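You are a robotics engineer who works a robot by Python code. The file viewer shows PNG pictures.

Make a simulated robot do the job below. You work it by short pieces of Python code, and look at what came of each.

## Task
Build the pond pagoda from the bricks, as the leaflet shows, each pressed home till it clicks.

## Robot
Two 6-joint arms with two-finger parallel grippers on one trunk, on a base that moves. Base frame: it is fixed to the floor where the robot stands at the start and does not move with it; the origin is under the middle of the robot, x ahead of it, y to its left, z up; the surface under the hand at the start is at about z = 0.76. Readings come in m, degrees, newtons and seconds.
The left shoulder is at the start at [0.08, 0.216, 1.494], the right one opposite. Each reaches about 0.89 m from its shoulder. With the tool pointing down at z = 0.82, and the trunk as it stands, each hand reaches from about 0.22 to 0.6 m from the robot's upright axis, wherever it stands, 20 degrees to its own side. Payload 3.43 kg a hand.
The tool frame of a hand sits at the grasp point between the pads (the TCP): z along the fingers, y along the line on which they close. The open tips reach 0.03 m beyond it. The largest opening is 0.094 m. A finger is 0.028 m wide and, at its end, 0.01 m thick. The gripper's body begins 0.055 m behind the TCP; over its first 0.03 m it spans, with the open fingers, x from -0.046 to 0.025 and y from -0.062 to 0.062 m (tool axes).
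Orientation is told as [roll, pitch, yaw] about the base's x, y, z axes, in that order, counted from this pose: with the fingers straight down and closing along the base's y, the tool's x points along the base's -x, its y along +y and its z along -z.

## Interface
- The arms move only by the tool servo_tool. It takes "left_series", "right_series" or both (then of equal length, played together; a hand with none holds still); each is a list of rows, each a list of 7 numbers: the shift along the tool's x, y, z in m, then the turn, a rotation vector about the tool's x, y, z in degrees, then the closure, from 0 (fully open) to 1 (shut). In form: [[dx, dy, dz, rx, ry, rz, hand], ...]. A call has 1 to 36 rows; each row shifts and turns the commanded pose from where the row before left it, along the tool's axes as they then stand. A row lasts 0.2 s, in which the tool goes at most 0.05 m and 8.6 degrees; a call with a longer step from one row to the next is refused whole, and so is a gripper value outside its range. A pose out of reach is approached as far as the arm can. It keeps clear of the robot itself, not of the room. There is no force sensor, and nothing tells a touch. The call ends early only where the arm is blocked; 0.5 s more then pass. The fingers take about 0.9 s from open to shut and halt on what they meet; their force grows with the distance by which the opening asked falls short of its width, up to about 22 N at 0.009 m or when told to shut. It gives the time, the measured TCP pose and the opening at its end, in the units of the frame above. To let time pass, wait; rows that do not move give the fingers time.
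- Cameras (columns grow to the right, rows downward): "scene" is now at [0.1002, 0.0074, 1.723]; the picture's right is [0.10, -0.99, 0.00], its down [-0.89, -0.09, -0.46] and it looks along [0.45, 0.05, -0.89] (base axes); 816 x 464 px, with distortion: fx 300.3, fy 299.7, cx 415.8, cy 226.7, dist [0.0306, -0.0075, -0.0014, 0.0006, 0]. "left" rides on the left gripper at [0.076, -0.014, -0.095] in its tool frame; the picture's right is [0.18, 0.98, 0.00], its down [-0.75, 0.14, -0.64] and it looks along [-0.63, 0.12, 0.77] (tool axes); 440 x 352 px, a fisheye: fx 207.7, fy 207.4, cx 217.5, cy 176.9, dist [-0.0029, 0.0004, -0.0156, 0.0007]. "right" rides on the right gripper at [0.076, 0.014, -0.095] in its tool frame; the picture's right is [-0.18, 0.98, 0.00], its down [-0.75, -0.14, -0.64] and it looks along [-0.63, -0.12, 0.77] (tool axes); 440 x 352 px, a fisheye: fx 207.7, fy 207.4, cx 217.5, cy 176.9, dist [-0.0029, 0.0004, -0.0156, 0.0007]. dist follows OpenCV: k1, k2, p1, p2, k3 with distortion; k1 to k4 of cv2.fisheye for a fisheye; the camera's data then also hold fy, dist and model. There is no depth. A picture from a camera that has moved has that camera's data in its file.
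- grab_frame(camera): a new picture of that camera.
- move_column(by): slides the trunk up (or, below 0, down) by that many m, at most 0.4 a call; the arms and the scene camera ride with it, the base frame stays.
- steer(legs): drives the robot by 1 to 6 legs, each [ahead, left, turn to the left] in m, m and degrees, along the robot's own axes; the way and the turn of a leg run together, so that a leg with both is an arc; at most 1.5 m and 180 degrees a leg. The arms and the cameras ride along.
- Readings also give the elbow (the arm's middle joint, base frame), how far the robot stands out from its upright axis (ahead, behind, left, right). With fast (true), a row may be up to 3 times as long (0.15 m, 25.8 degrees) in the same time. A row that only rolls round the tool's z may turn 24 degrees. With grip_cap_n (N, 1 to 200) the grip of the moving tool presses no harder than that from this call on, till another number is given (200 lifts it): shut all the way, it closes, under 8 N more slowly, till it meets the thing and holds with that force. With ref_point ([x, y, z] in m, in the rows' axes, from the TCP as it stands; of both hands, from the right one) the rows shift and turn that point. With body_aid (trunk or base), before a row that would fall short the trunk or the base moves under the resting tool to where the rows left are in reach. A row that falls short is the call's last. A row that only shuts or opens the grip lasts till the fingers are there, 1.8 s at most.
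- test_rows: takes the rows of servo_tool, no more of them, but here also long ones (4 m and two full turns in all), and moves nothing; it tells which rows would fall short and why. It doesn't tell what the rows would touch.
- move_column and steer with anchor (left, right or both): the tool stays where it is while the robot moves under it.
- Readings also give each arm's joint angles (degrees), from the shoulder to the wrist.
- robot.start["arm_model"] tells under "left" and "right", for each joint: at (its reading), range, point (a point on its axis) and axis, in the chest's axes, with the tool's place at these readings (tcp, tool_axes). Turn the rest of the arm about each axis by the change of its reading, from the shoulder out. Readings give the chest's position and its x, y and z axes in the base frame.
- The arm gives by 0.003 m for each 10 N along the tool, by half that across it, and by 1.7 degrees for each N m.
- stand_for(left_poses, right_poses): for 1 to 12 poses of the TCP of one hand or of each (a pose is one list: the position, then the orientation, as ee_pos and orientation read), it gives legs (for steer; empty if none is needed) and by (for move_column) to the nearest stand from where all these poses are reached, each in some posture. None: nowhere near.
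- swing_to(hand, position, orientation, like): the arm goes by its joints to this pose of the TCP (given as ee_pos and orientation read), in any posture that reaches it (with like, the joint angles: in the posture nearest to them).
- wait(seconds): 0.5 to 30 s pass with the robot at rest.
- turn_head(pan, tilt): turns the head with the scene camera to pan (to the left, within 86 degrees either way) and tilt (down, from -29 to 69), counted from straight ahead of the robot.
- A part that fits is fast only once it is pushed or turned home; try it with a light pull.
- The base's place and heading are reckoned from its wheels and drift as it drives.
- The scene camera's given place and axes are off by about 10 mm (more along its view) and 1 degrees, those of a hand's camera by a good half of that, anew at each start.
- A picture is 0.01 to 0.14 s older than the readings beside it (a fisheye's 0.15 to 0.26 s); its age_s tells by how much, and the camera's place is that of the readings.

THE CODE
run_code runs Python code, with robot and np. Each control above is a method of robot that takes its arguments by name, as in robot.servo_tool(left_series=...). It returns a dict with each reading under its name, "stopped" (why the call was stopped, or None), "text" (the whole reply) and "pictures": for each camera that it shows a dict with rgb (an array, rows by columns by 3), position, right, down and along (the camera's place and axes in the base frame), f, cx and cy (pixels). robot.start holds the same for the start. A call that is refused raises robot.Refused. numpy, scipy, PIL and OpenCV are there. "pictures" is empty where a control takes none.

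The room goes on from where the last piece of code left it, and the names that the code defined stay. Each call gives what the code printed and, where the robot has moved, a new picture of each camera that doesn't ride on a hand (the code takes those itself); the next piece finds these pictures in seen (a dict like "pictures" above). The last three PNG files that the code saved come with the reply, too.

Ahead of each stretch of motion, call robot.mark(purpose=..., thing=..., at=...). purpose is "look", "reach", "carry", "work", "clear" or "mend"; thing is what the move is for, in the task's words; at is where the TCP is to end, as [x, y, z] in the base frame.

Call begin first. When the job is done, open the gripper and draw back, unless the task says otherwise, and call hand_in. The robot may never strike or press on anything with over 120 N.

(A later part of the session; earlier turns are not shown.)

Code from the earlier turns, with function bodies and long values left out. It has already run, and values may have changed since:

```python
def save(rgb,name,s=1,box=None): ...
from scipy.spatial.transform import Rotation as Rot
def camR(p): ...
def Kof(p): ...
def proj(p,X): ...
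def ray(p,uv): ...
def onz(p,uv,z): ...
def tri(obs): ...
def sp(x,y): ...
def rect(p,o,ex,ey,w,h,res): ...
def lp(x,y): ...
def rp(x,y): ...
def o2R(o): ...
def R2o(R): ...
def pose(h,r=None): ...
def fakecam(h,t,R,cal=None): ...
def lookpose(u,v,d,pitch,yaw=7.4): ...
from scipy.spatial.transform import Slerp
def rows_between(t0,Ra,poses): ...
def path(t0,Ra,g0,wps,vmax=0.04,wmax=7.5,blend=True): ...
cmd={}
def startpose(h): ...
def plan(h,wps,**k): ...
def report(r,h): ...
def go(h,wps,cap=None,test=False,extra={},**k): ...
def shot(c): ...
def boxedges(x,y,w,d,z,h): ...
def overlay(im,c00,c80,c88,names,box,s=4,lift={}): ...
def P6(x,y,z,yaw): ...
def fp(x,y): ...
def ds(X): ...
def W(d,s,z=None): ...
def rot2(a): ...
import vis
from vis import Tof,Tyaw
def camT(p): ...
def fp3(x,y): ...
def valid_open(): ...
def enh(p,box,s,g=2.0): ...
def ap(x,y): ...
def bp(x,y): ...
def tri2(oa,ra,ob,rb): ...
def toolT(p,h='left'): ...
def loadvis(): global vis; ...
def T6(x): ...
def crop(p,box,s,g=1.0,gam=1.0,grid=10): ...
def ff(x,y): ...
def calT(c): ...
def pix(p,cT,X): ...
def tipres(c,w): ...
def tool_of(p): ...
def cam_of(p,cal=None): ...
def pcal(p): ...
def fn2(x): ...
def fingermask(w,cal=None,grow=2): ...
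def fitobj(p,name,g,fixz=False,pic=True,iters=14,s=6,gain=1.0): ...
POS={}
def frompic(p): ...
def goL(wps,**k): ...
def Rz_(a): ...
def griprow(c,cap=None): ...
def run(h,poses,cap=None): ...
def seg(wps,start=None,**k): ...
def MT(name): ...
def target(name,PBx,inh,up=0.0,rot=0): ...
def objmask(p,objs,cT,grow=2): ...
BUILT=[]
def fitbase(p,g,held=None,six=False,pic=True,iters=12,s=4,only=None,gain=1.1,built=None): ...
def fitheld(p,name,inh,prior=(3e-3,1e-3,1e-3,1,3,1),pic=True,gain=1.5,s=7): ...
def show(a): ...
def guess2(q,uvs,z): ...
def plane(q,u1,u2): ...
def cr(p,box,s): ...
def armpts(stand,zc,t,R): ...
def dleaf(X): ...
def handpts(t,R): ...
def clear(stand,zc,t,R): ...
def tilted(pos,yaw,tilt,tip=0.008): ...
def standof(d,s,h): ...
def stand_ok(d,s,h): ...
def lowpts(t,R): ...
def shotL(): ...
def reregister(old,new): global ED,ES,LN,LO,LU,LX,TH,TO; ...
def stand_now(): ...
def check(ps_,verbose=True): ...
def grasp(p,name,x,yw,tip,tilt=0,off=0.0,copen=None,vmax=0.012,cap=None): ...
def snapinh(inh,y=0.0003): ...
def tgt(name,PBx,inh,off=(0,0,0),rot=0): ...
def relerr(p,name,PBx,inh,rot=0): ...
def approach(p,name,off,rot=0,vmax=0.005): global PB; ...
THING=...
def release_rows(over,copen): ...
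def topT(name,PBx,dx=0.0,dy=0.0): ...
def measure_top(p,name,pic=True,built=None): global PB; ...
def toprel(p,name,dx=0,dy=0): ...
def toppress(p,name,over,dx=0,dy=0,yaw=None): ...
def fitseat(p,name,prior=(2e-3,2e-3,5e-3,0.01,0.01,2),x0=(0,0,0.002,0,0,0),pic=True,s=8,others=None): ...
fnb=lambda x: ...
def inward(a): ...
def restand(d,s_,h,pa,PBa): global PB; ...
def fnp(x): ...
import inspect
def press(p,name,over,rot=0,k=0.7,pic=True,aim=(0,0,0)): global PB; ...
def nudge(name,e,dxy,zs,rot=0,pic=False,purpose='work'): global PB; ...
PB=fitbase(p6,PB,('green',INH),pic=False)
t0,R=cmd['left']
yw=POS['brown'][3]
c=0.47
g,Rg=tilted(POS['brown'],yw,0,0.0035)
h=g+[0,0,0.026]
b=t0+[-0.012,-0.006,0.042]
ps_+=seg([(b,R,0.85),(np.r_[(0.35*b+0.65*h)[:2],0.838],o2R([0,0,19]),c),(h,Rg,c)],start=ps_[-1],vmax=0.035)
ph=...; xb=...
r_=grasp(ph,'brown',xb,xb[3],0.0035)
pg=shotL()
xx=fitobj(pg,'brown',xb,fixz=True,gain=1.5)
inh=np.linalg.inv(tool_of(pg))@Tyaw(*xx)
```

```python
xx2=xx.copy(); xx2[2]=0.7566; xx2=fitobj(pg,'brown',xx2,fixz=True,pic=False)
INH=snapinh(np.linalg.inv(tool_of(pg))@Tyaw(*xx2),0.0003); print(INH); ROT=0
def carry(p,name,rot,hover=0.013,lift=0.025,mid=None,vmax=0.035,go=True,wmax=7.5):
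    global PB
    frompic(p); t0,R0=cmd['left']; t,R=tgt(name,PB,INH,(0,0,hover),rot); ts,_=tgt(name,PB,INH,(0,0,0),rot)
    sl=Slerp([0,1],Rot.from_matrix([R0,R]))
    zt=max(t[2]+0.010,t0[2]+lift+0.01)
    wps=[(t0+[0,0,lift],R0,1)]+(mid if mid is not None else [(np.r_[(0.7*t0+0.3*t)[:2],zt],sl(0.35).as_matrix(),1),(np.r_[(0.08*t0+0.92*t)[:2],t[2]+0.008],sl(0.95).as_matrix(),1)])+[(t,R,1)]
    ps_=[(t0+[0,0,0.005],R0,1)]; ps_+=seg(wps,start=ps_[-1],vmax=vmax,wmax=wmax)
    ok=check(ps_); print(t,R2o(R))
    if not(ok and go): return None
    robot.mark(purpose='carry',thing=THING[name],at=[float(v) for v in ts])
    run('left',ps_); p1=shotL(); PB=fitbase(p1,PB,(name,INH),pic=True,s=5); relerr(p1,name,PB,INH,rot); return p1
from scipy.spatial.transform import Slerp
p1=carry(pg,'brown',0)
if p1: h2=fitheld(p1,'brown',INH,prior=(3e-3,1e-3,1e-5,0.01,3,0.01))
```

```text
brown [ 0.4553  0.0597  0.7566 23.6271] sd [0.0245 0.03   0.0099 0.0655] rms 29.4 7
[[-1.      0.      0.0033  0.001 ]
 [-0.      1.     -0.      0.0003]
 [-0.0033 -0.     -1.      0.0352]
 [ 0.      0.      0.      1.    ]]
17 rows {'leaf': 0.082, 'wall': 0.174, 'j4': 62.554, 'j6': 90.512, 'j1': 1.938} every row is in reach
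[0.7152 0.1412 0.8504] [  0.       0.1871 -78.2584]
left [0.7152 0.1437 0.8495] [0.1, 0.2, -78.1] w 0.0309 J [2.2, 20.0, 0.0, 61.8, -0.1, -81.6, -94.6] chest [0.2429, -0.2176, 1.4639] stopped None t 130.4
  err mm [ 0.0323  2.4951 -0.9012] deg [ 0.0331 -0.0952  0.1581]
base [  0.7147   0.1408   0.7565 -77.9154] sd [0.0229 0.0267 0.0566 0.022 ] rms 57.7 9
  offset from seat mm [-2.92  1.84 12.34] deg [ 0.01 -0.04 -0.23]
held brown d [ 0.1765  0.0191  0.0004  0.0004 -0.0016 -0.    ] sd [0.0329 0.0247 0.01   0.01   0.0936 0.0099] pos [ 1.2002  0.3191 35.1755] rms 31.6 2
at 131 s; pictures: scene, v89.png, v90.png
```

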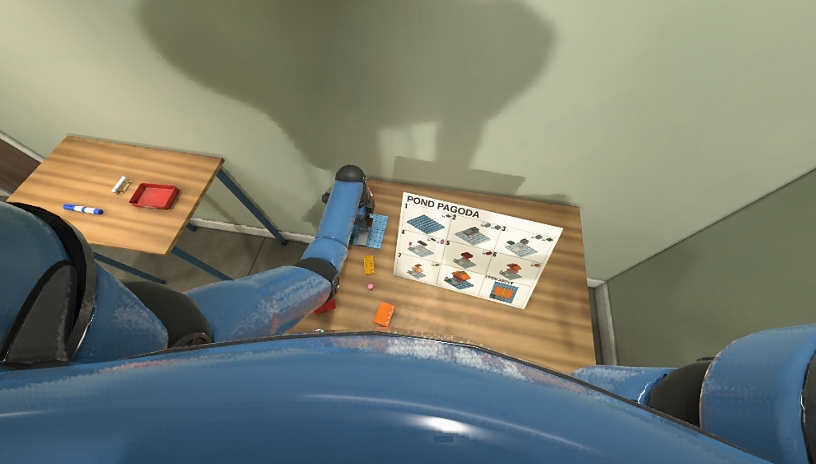

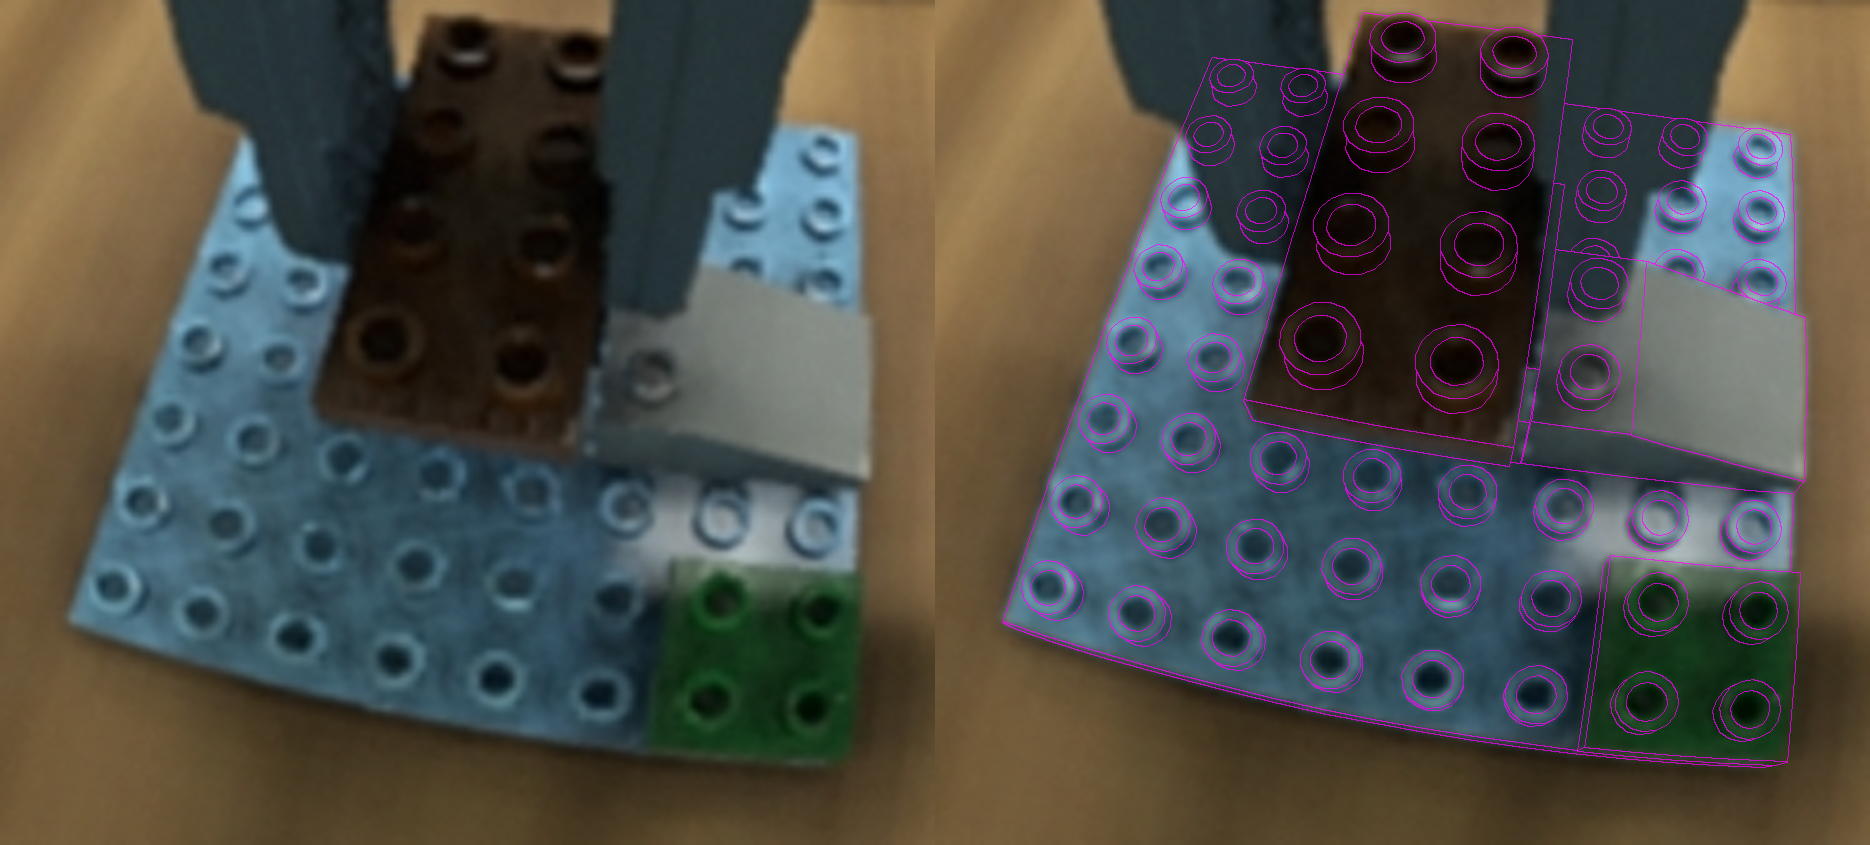

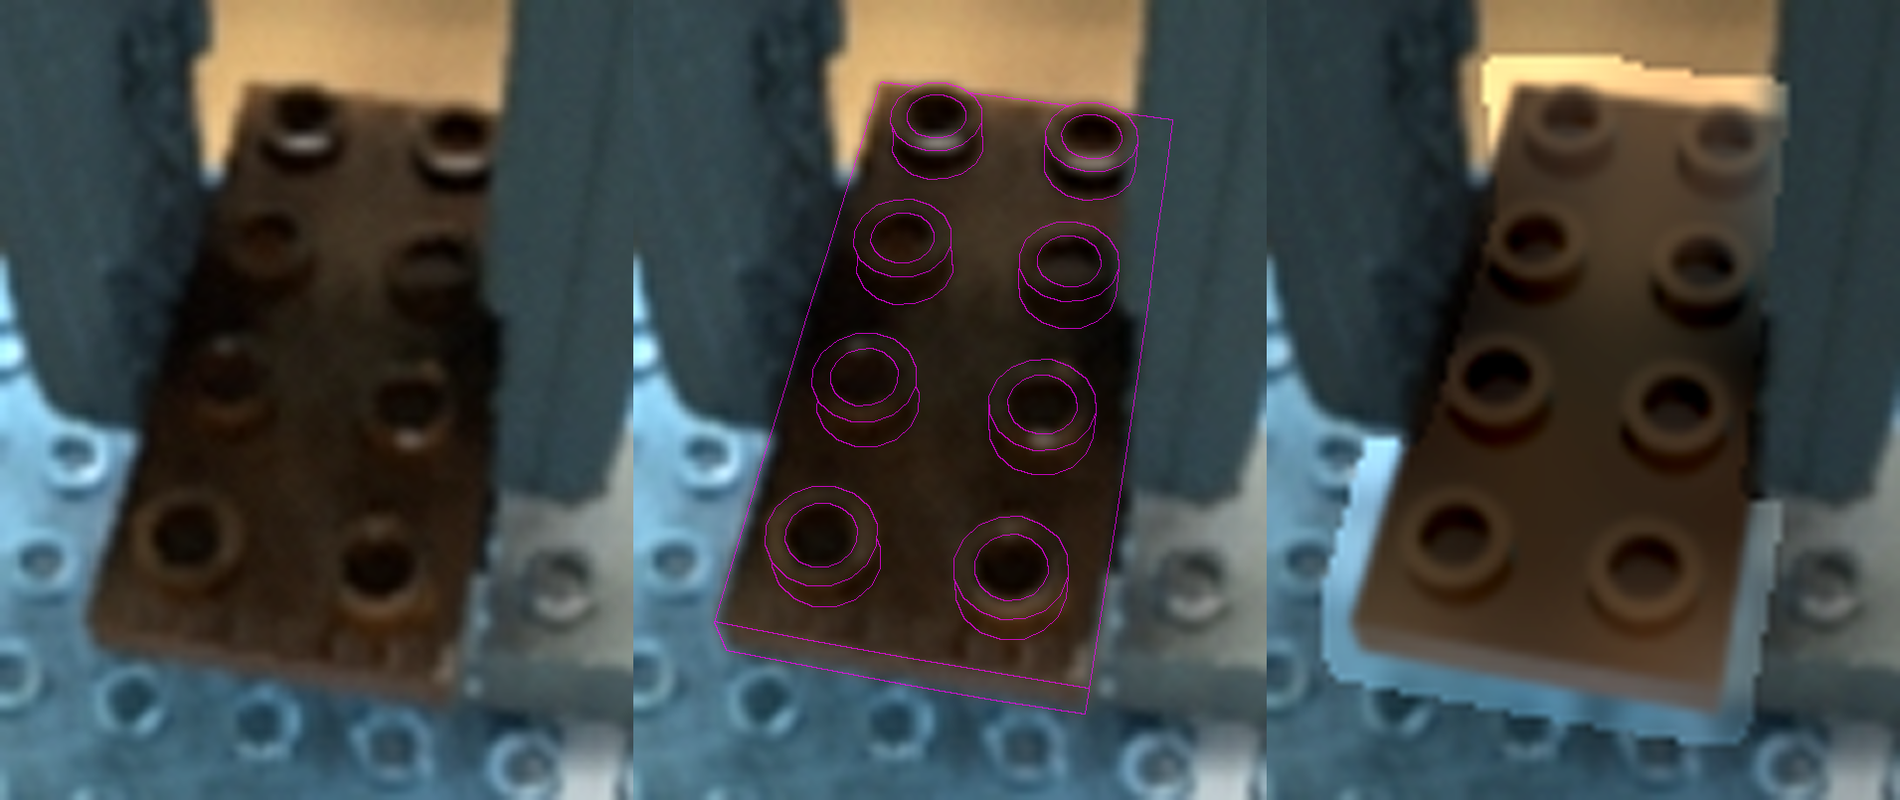

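```python
INH[0,3]=0.0011
x6=fitbase(p1,PB,('brown',INH),six=True,pic=False)
p2,e,rv=approach(p1,'brown',(0,0,0.0054),0)
def rel6(p,name,rot=0):
    x6=fitbase(p,PB,(name,INH),six=True,pic=False); T=Tyaw(*x6[:4])@T6(np.r_[0,0,0,x6[4],x6[5],0])
    A=np.linalg.inv(T)@tool_of(p)@INH; Bm=MT(name)@Tyaw(0,0,0,rot); e=A[:3,3]-Bm[:3,3]; rv=Rot.from_matrix(A[:3,:3]@Bm[:3,:3].T).as_rotvec(degrees=True)
    print('  six: offset from seat mm',(e*1e3).round(2),'deg',rv.round(2)); return e,rv
rel6(p2,'brown')
```

```text
base [  0.7148   0.1407   0.7565 -77.9265  -0.1819  -0.3137] sd [0.024  0.0343 0.0587 0.0226 0.0625 0.0771] rms 57.7 10
left [0.7139 0.1387 0.8422] [0.1, 0.2, -78.1] w 0.0309 J [1.8, 19.9, 0.0, 60.6, -0.1, -80.5, -94.2] chest [0.2424, -0.2178, 1.4639] stopped None t 131.8
  err mm [-0.8066 -0.8553  0.297 ] deg [ 0.0334 -0.0951 -0.1849]
base [  0.7138   0.1402   0.7568 -77.8308] sd [0.0213 0.0239 0.0521 0.0206] rms 56.0 7
  offset from seat mm [-0.06 -0.27  5.09] deg [ 0.03 -0.   -0.2 ]
base [  0.7138   0.1401   0.7568 -77.8685  -0.2328  -0.2527] sd [0.0224 0.0301 0.0513 0.0208 0.059  0.0719] rms 55.8 4
  six: offset from seat mm [ 0.11 -0.52  5.03] deg [ 0.26  0.25 -0.16]
at 132 s; pictures: scene
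```

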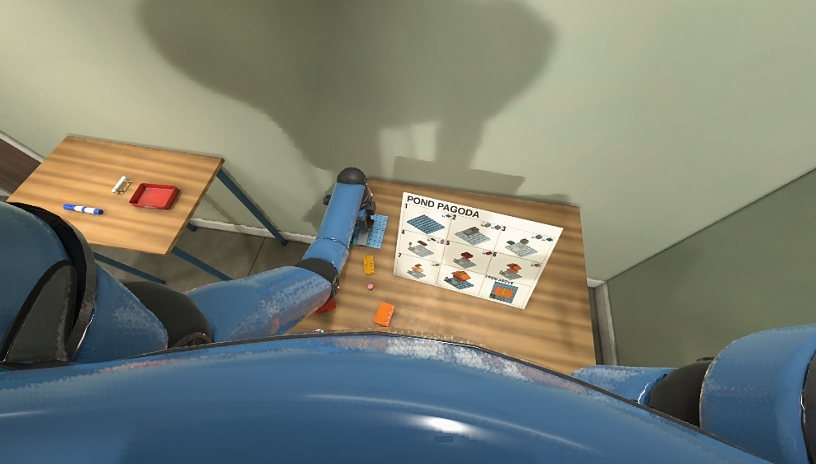

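```python
p3,e3,rv=nudge('brown',e,(0.15,0.5),[4.3,3.0,1.5,0.0])
rel6(p3,'brown')
```

```text
left [0.7143 0.139  0.8385] [0.1, 0.2, -78.0] w 0.0309 J [1.7, 20.4, 0.0, 59.2, -0.1, -79.6, -94.1] chest [0.2417, -0.2193, 1.4646] stopped None t 133.3
  err mm [-0.927  -0.5141  1.6855] deg [ 0.0334 -0.0951 -0.0849]
base [  0.7144   0.1397   0.7564 -77.8604] sd [0.0204 0.023  0.0525 0.0201] rms 53.7 7
  offset from seat mm [0.41 0.35 2.23] deg [-0.03  0.02 -0.18]
base [  0.7144   0.1396   0.7565 -77.8741  -0.2123  -0.2918] sd [0.0223 0.0293 0.0495 0.02   0.0587 0.0698] rms 53.7 4
  six: offset from seat mm [0.6  0.13 2.14] deg [ 0.18  0.31 -0.17]
at 134 s; pictures: scene
```

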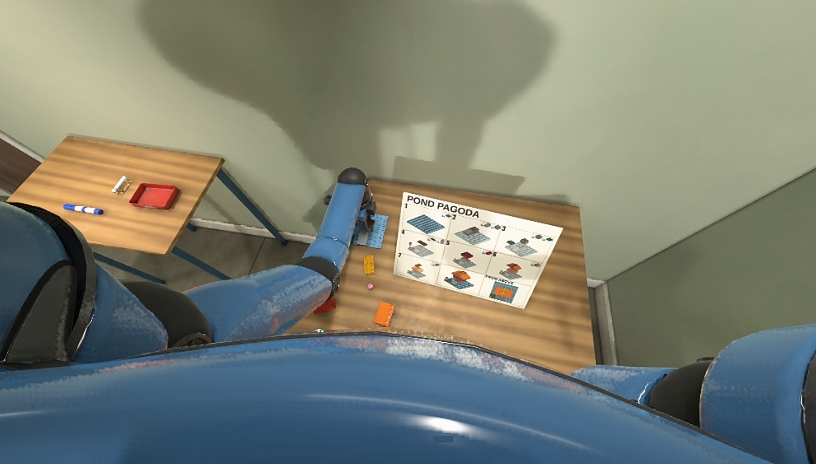

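```python
def deeper(name,dzs,rot=0,pic=False):
    global PB
    t0,R=cmd['left']; ps_=[(t0+[0,0,-d*1e-3],R,1) for d in dzs]
    robot.mark(purpose='work',thing=THING[name],at=[float(v) for v in tgt(name,PB,INH,(0,0,0),rot)[0]])
    run('left',ps_); p=shotL(); PB=fitbase(p,PB,(name,INH),pic=pic,s=5); e2,rv=relerr(p,name,PB,INH,rot)
    print('  give mm',((tool_of(p)[:3,3]-cmd['left'][0])*1e3).round(2)); return p,e2,rv
p4,e4,rv=deeper('brown',[2.5,5,7,8.5],pic=True)
h3=fitheld(p4,'brown',INH,prior=(3e-3,1e-3,1e-3,1,3,1),pic=False)
h3=fitheld(p2,'brown',INH,prior=(3e-3,1e-3,1e-3,1,3,1),pic=False)
```

```text
left [0.7153 0.1399 0.8365] [0.2, 0.3, -78.0] w 0.0313 J [1.6, 20.9, 0.0, 57.8, -0.2, -78.6, -93.9] chest [0.2403, -0.2188, 1.4652] stopped None t 134.8
  err mm [0.073  0.3859 8.1855] deg [ 0.1521 -0.1721 -0.0854]
base [  0.7149   0.1407   0.757  -77.9044] sd [0.0205 0.0237 0.0514 0.0201] rms 56.5 8
  offset from seat mm [ 0.41  0.3  -0.95] deg [ 0.21  0.03 -0.11]
  give mm [-0.15 -0.5   7.7 ]
held brown d [-0.034  -0.0034  0.0975  0.6404 -0.1403  0.2302] sd [0.0774 0.0424 0.1081 0.221  0.1152 0.0684] pos [ 1.066   0.2966 35.2727] rms 27.8 11
held brown d [-0.2036  0.1195  0.4284  0.4153 -0.4395  0.0389] sd [0.0961 0.0506 0.1393 0.2061 0.14   0.0592] pos [ 0.8964  0.4195 35.6036] rms 25.1 11
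at 135 s; pictures: scene, v91.png
```

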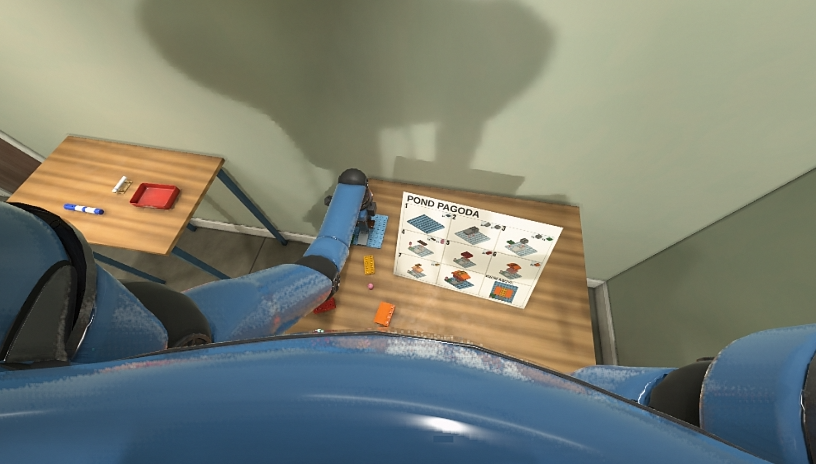

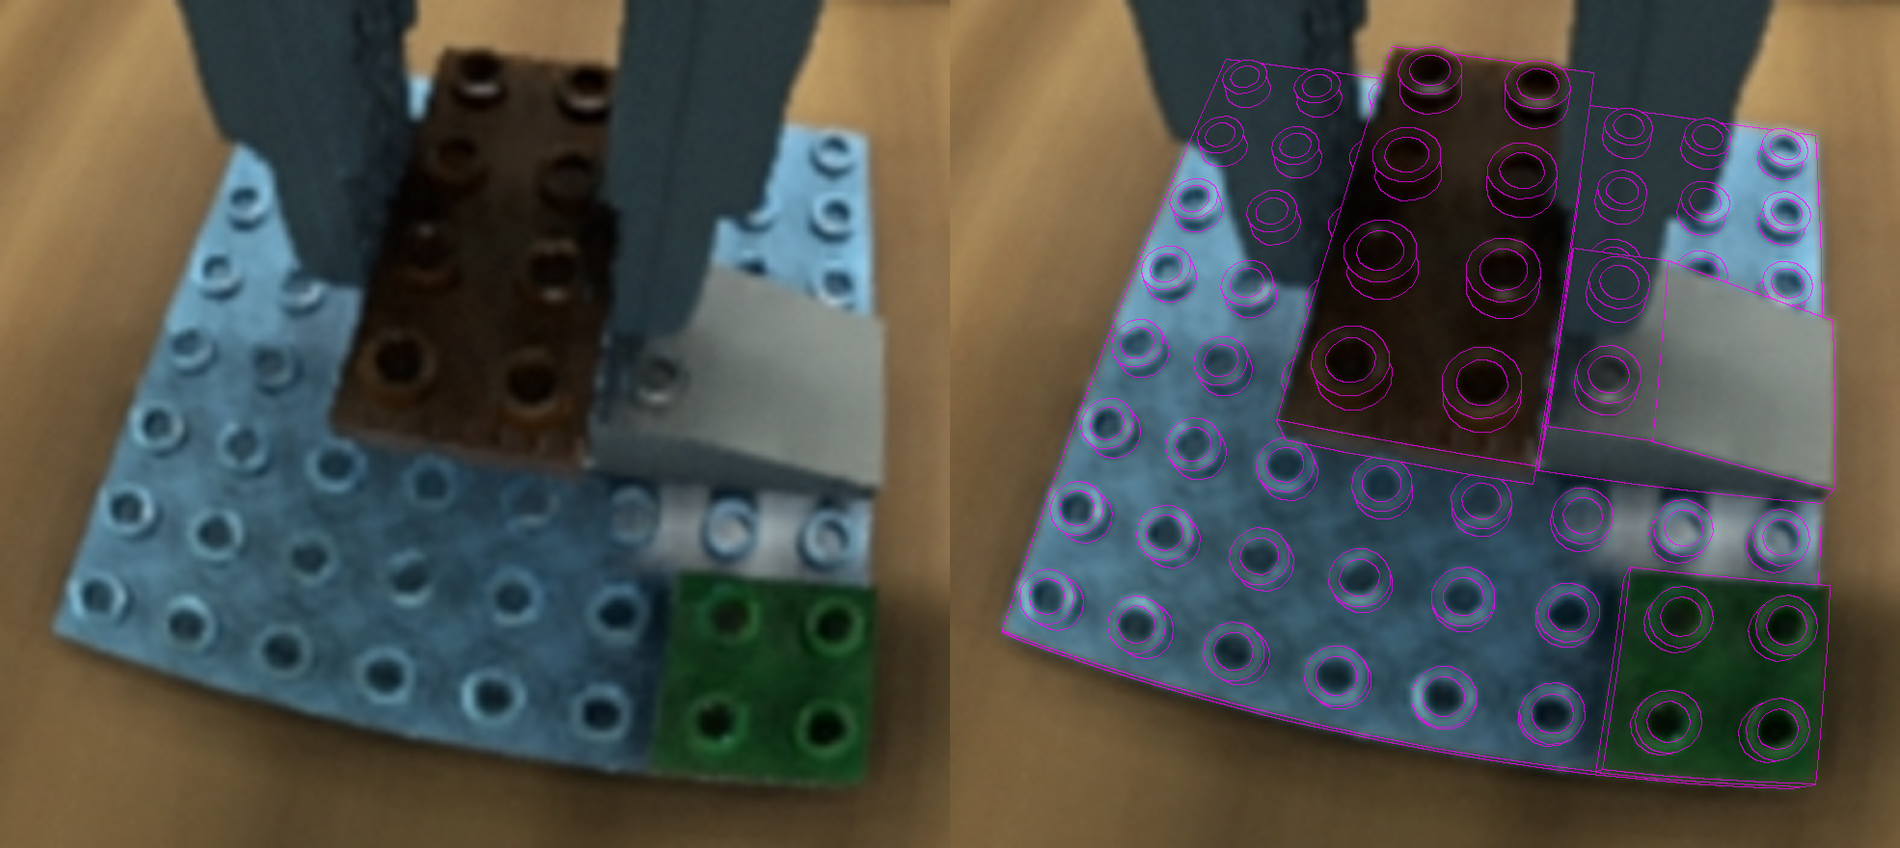

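```python
BUILT.append('brown')
t0,R=cmd['left']; t1=t0+[0,0,0.0080]; c=0.56
robot.mark(purpose='clear',thing=THING['brown'],at=[float(v) for v in t1+[0,0,0.022]])
g,Rg=tilted(POS['pink'],-78,0,0.0092); h=g+[0,0,0.026]
ps0=[(t0+[0,0,0.0045],R,1),(t1,R,1),(t1,R,c),(t1+[0,0,0.008],R,c),(t1+[0,0,0.020],R,c)]
b=t1+[-0.02,-0.01,0.024]
ps1=seg([(b,R,c),(np.r_[(0.3*b+0.7*h)[:2],0.845],R,c),(h,Rg,0.6)],start=ps0[-1],vmax=0.035)
if check(ps0+ps1):
    run('left',ps0)
    robot.mark(purpose='reach',thing=THING['pink'],at=[float(v) for v in g])
    run('left',ps1); ph=shotL()
    xb=fitobj(ph,'pink',POS['pink'],fixz=True,gain=1.2,s=10)
    xf=fitobj(ph,'pink',xb,fixz=False,pic=False)
    show(crop(ph,(0,0,440,352),3,1.2,grid=0))
```

```text
13 rows {'leaf': 0.06, 'wall': 0.174, 'j4': 56.389, 'j6': 87.848, 'j1': 8.301} every row is in reach
left [0.7139 0.1385 0.8573] [0.1, 0.1, -78.0] w 0.0407 J [1.6, 18.9, 0.0, 64.9, -0.2, -83.6, -93.9] chest [0.2433, -0.219, 1.4648] stopped None t 137.3
  err mm [-1.327  -1.0141  0.9855] deg [-0.0644 -0.116  -0.0848]
left [0.5293 0.0358 0.8237] [0.1, -0.2, -78.1] w 0.0378 J [-8.7, -13.3, 0.0, 96.5, 0.1, -83.0, -83.6] chest [0.2434, -0.2191, 1.4648] stopped None t 139.5
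  err mm [-3.3663 -2.2075  1.1   ] deg [-0.175  -0.1392 -0.0998]
pink [0.5323 0.0379 0.7574 0.021 ] sd [0.1347 0.1389 0.01   0.001 ] rms 16.7 5
pink [0.5336 0.0332 0.7519 0.021 ] sd [0.168  0.321  0.6236 0.001 ] rms 14.2 13
at 140 s; pictures: scene, v92.png, v93.png
```

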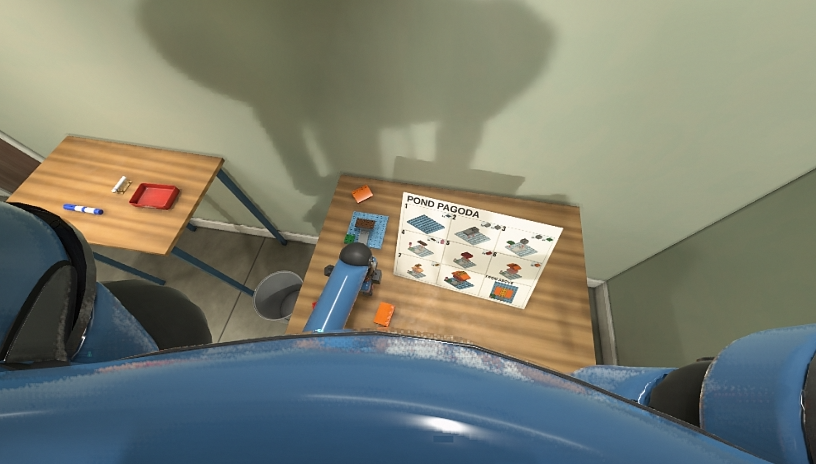

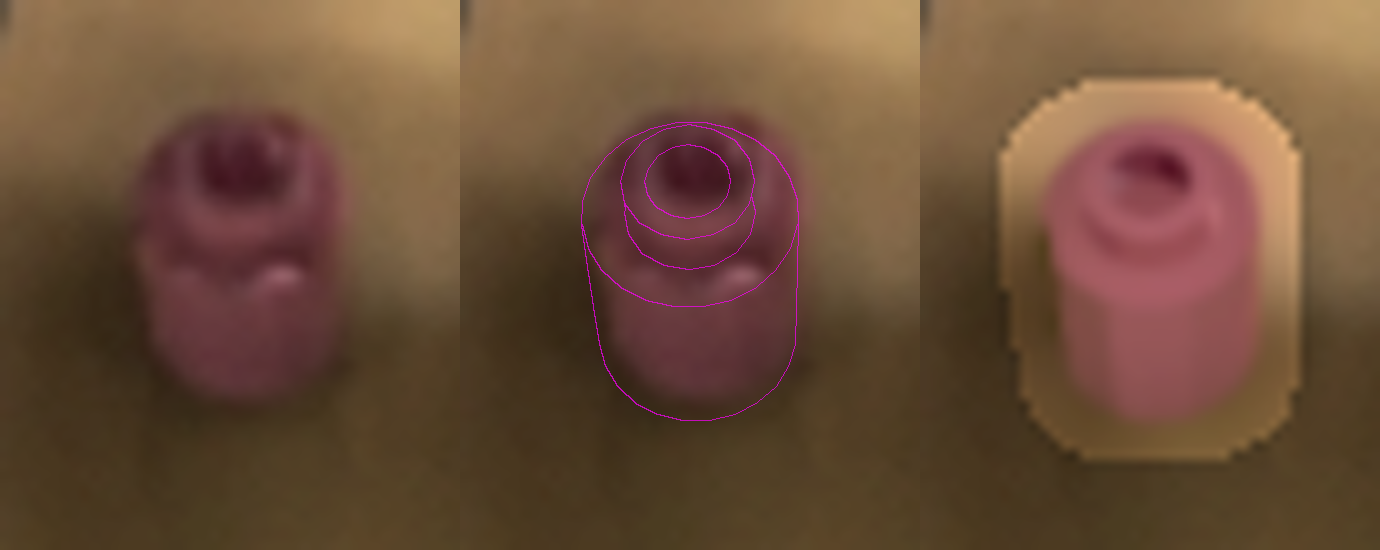

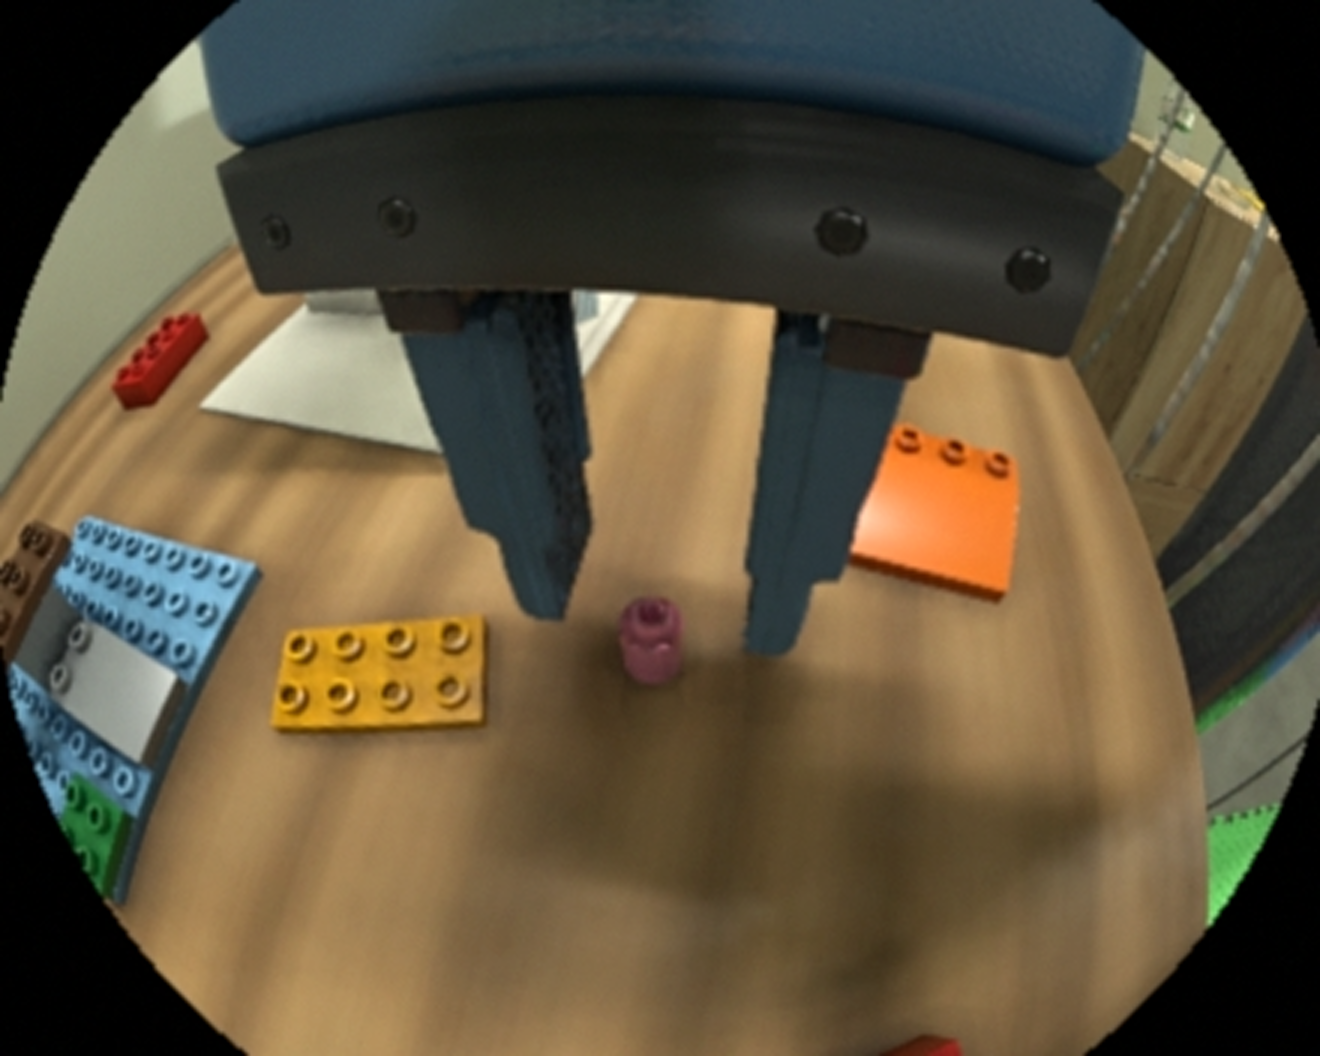

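```python
zy=fitobj(ph,'yel',POS['yel'],pic=False); zo=fitobj(ph,'orL',POS['or2'],pic=False)
for d in [(-0.001,-0.0015),(-0.0015,-0.0025),(0,-0.002)]:
    g0=POS['pink'].copy(); g0[:2]+=d
    xb=fitobj(ph,'pink',g0,fixz=True,gain=1.6,s=10,pic=(d==(0,-0.002)),iters=20)
```

```text
yel [  0.5991   0.0745   0.7565 -59.7704] sd [0.0559 0.0303 0.096  0.0567] rms 26.2 5
orL [  0.4722  -0.0399   0.7568 183.3356] sd [0.0454 0.0807 0.0874 0.0929] rms 12.8 13
pink [0.5322 0.036  0.7574 0.021 ] sd [0.094  0.0914 0.01   0.001 ] rms 14.5 19
pink [0.5322 0.036  0.7574 0.021 ] sd [0.0954 0.0937 0.01   0.001 ] rms 14.5 19
pink [0.5322 0.0359 0.7574 0.021 ] sd [0.1045 0.0935 0.01   0.001 ] rms 14.6 2
at 140 s; pictures: v94.png
```

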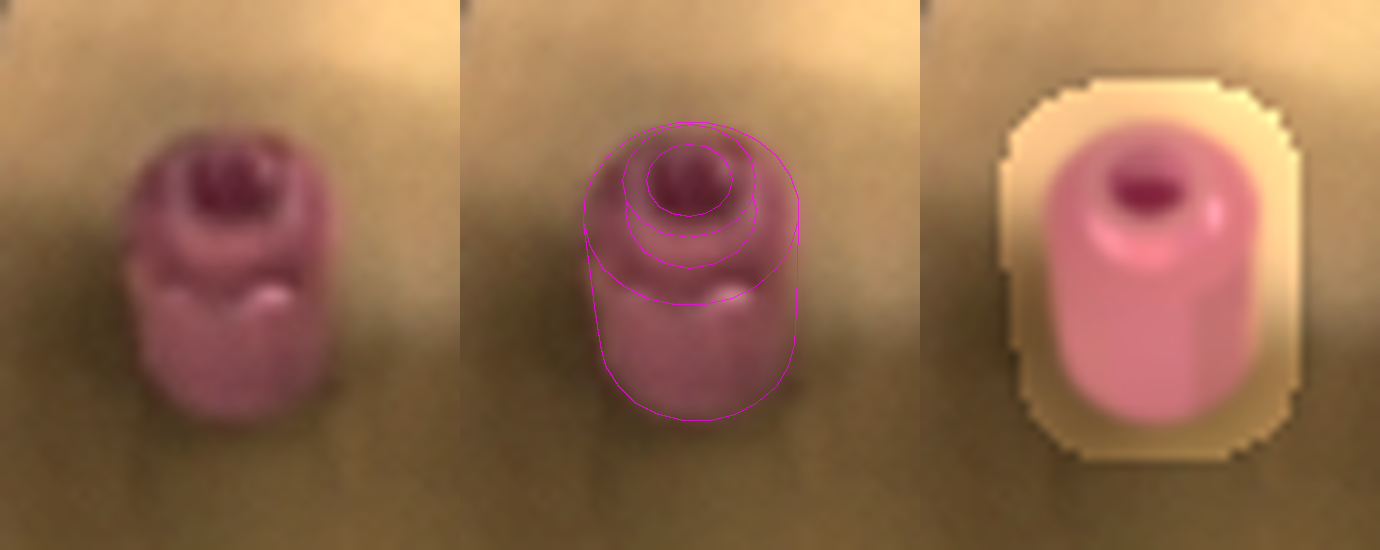

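```python
xb=np.array([0.5323,0.0357,0.7574,0.021])
pg,inh=grasp(ph,'pink',xb,-78,0.0085)
pg=shotL()
zy=fitobj(pg,'yel',zy,pic=False); zo=fitobj(pg,'orL',zo,pic=False)
for d in [(-0.0005,-0.001),(0.0005,0.001),(0,0)]:
    g0=xb.copy(); g0[:2]+=d; g0[2]=0.7570
    xx=fitobj(pg,'pink',g0,fixz=True,gain=1.8,s=10,pic=(d==(0,0)),iters=20); print((np.linalg.inv(tool_of(pg))@Tyaw(*xx))[:3,3]*1e3)
```

```text
5 rows {'leaf': 0.053, 'wall': 0.376, 'j4': 89.731, 'j6': 82.063, 'j1': 8.662} every row is in reach
left [0.535  0.0369 0.7976] [0.0, 0.3, -77.9] w 0.0144 J [-8.9, -11.2, 0.0, 89.6, -0.3, -78.4, -83.4] chest [0.243, -0.2191, 1.4648] stopped None t 141.8
  err mm [2.7 1.2 1.7] deg [0.2934 0.0626 0.1   ]
tool [0.5347 0.0366 0.7964] aim [0.5323 0.0357 0.7959]
pink [0.5322 0.0361 0.7574 0.021 ] sd [0.1581 0.1549 0.01   0.001 ] rms 28.2 13
in hand mm [-0.2692 -2.5436 38.9621]
yel [  0.5993   0.0745   0.7568 -59.8345] sd [0.0609 0.0288 0.0827 0.0508] rms 52.6 4
orL [  0.4725  -0.0404   0.7568 183.6354] sd [0.0287 0.0526 0.0492 0.0499] rms 24.3 9
pink [0.5324 0.0354 0.757  0.021 ] sd [0.1626 0.157  0.01   0.001 ] rms 28.7 19
[-0.9994 -2.3507 39.3577]
pink [0.5337 0.0377 0.757  0.021 ] sd [0.1824 0.1462 0.01   0.001 ] rms 26.2 19
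[ 1.0308 -0.5963 39.3696]
pink [0.5324 0.0354 0.757  0.021 ] sd [0.1404 0.1516 0.01   0.001 ] rms 28.8 19
[-1.0269 -2.3683 39.3573]
at 142 s; pictures: scene, v95.png, v96.png
```

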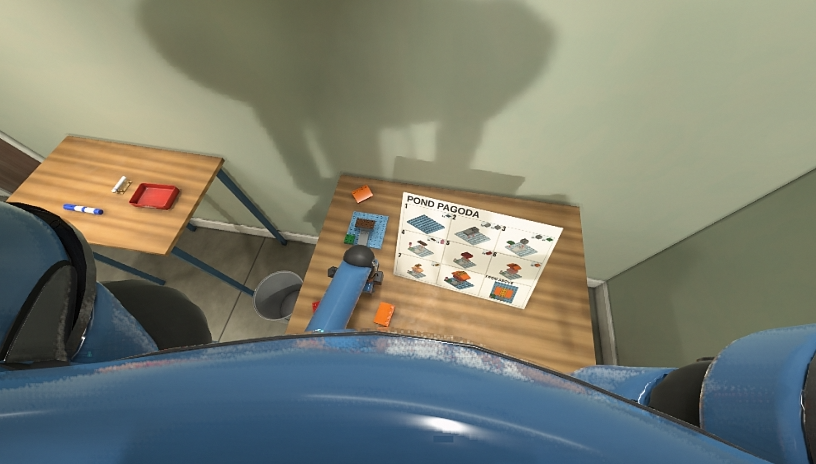

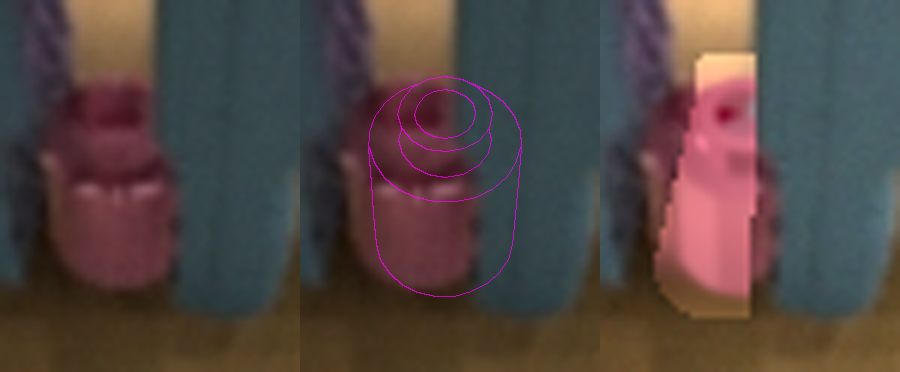

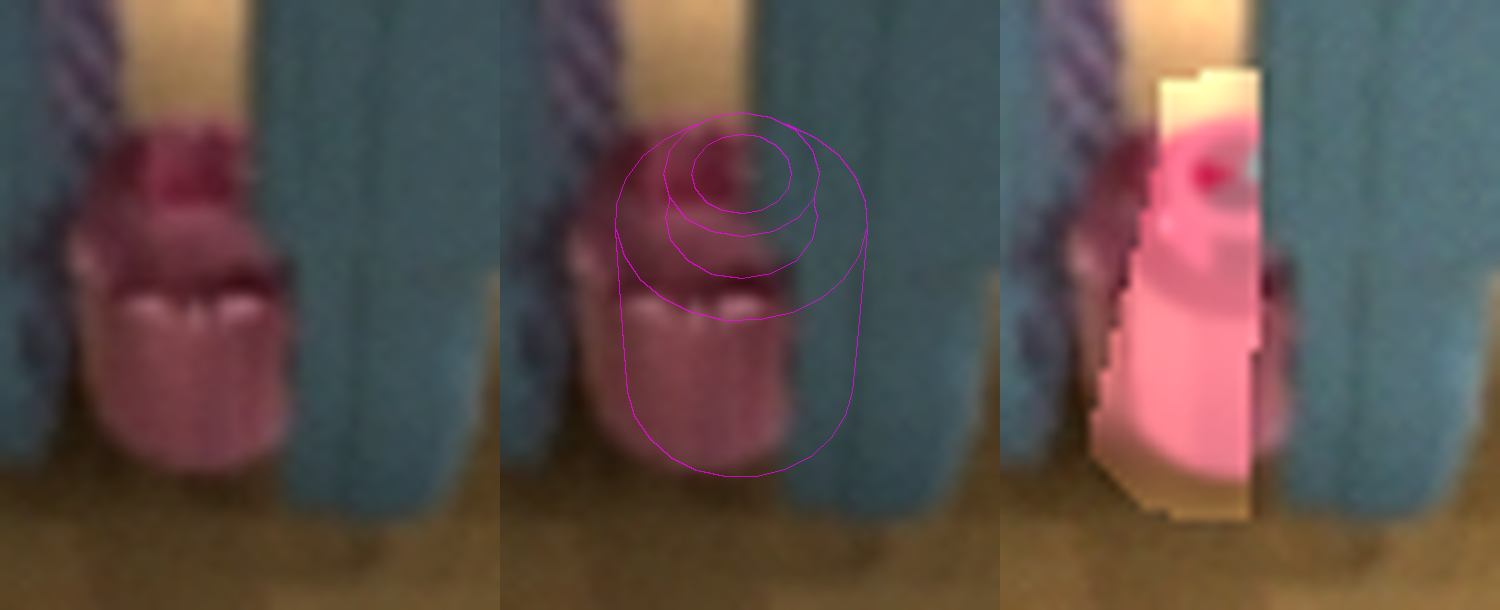

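```python
TT=tool_of(pg); inh=np.linalg.inv(TT)@Tyaw(0.5347,0.0366,0.7568,-77.9); print(inh)
inh[:3,3]=[-0.001,0.0003,inh[2,3]]
for x0 in (-0.002,-0.001,0.0):
    i2=inh.copy(); i2[0,3]=x0
    h=fitheld(pg,'pink',i2,prior=(3e-3,1e-5,1e-5,0.01,0.01,0.01),gain=1.9,s=12,pic=(x0==-0.001))
```

```text
[[-1.      0.001   0.0064 -0.0003]
 [ 0.001   1.     -0.0006  0.0001]
 [-0.0064 -0.0006 -1.      0.0396]
 [ 0.      0.      0.      1.    ]]
held pink d [ 0.7441  0.0003  0.0002  0.0001  0.     -0.    ] sd [0.1208 0.01   0.01   0.01   0.01   0.01  ] pos [-1.2559  0.3003 39.5607] rms 27.2 5
held pink d [-0.1855  0.0001 -0.0001  0.0002  0.0002  0.    ] sd [0.1455 0.01   0.01   0.01   0.01   0.01  ] pos [-1.1855  0.3001 39.5605] rms 27.6 2
held pink d [ 0.0078  0.0005  0.0002  0.0001 -0.0003 -0.    ] sd [0.157 0.01  0.01  0.01  0.01  0.01 ] pos [ 0.0078  0.3005 39.5607] rms 29.3 3
at 142 s; pictures: v97.png
```

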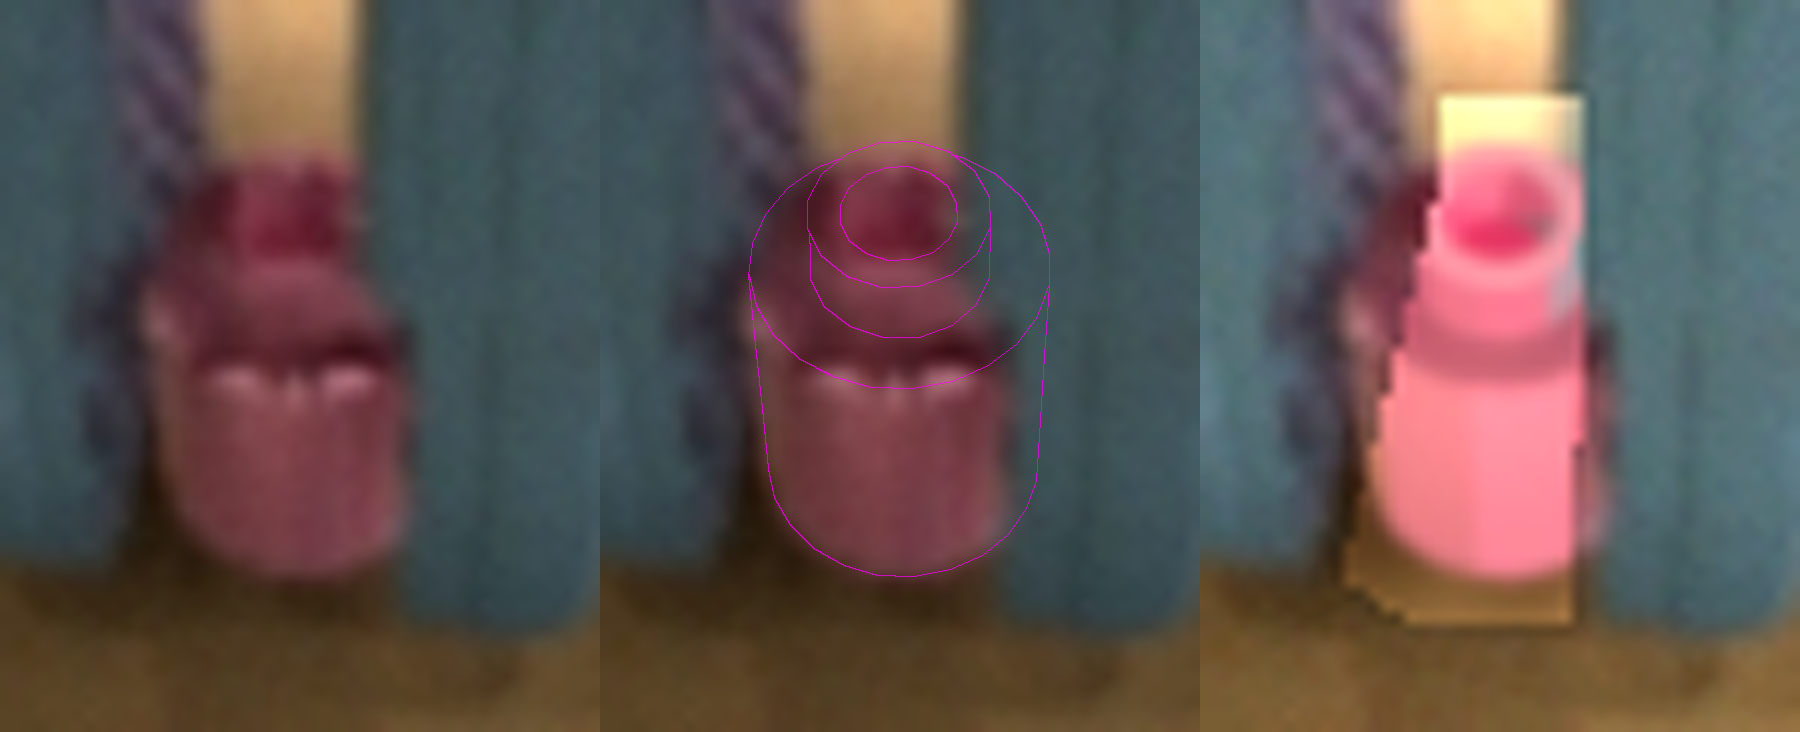

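```python
inh[0,3]=-0.00095; INH=snapinh(inh,0.0003); ROT=0
p1=carry(pg,'pink',0,hover=0.012,lift=0.018)
if p1: h2=fitheld(p1,'pink',INH,prior=(3e-3,1e-5,1e-5,0.01,0.01,0.01),gain=1.6,s=12)
```

```text
8 rows {'leaf': 0.054, 'wall': 0.229, 'j4': 67.728, 'j6': 84.993, 'j1': 10.172} every row is in reach
[0.6479 0.1843 0.8214] [  0.       0.3646 -77.9044]
left [0.6481 0.1852 0.8198] [0.0, 0.3, -77.9] w 0.0146 J [10.2, 12.4, 0.0, 67.3, -0.3, -79.7, -102.4] chest [0.2431, -0.219, 1.4648] stopped None t 144.4
  err mm [ 0.1719  0.9065 -1.5661] deg [-0.0631 -0.0135  0.0044]
base [  0.7147   0.1395   0.757  -77.7062] sd [0.0567 0.0348 0.0658 0.0307] rms 61.9 5
  offset from seat mm [-1.58  1.83 10.69] deg [-0.02 -0.04 -0.26]
held pink d [-0.1553 -0.0001  0.     -0.     -0.0001  0.0002] sd [0.0663 0.01   0.01   0.01   0.01   0.01  ] pos [-1.1053  0.2999 39.5606] rms 29.3 1
at 145 s; pictures: scene, v98.png, v99.png
```

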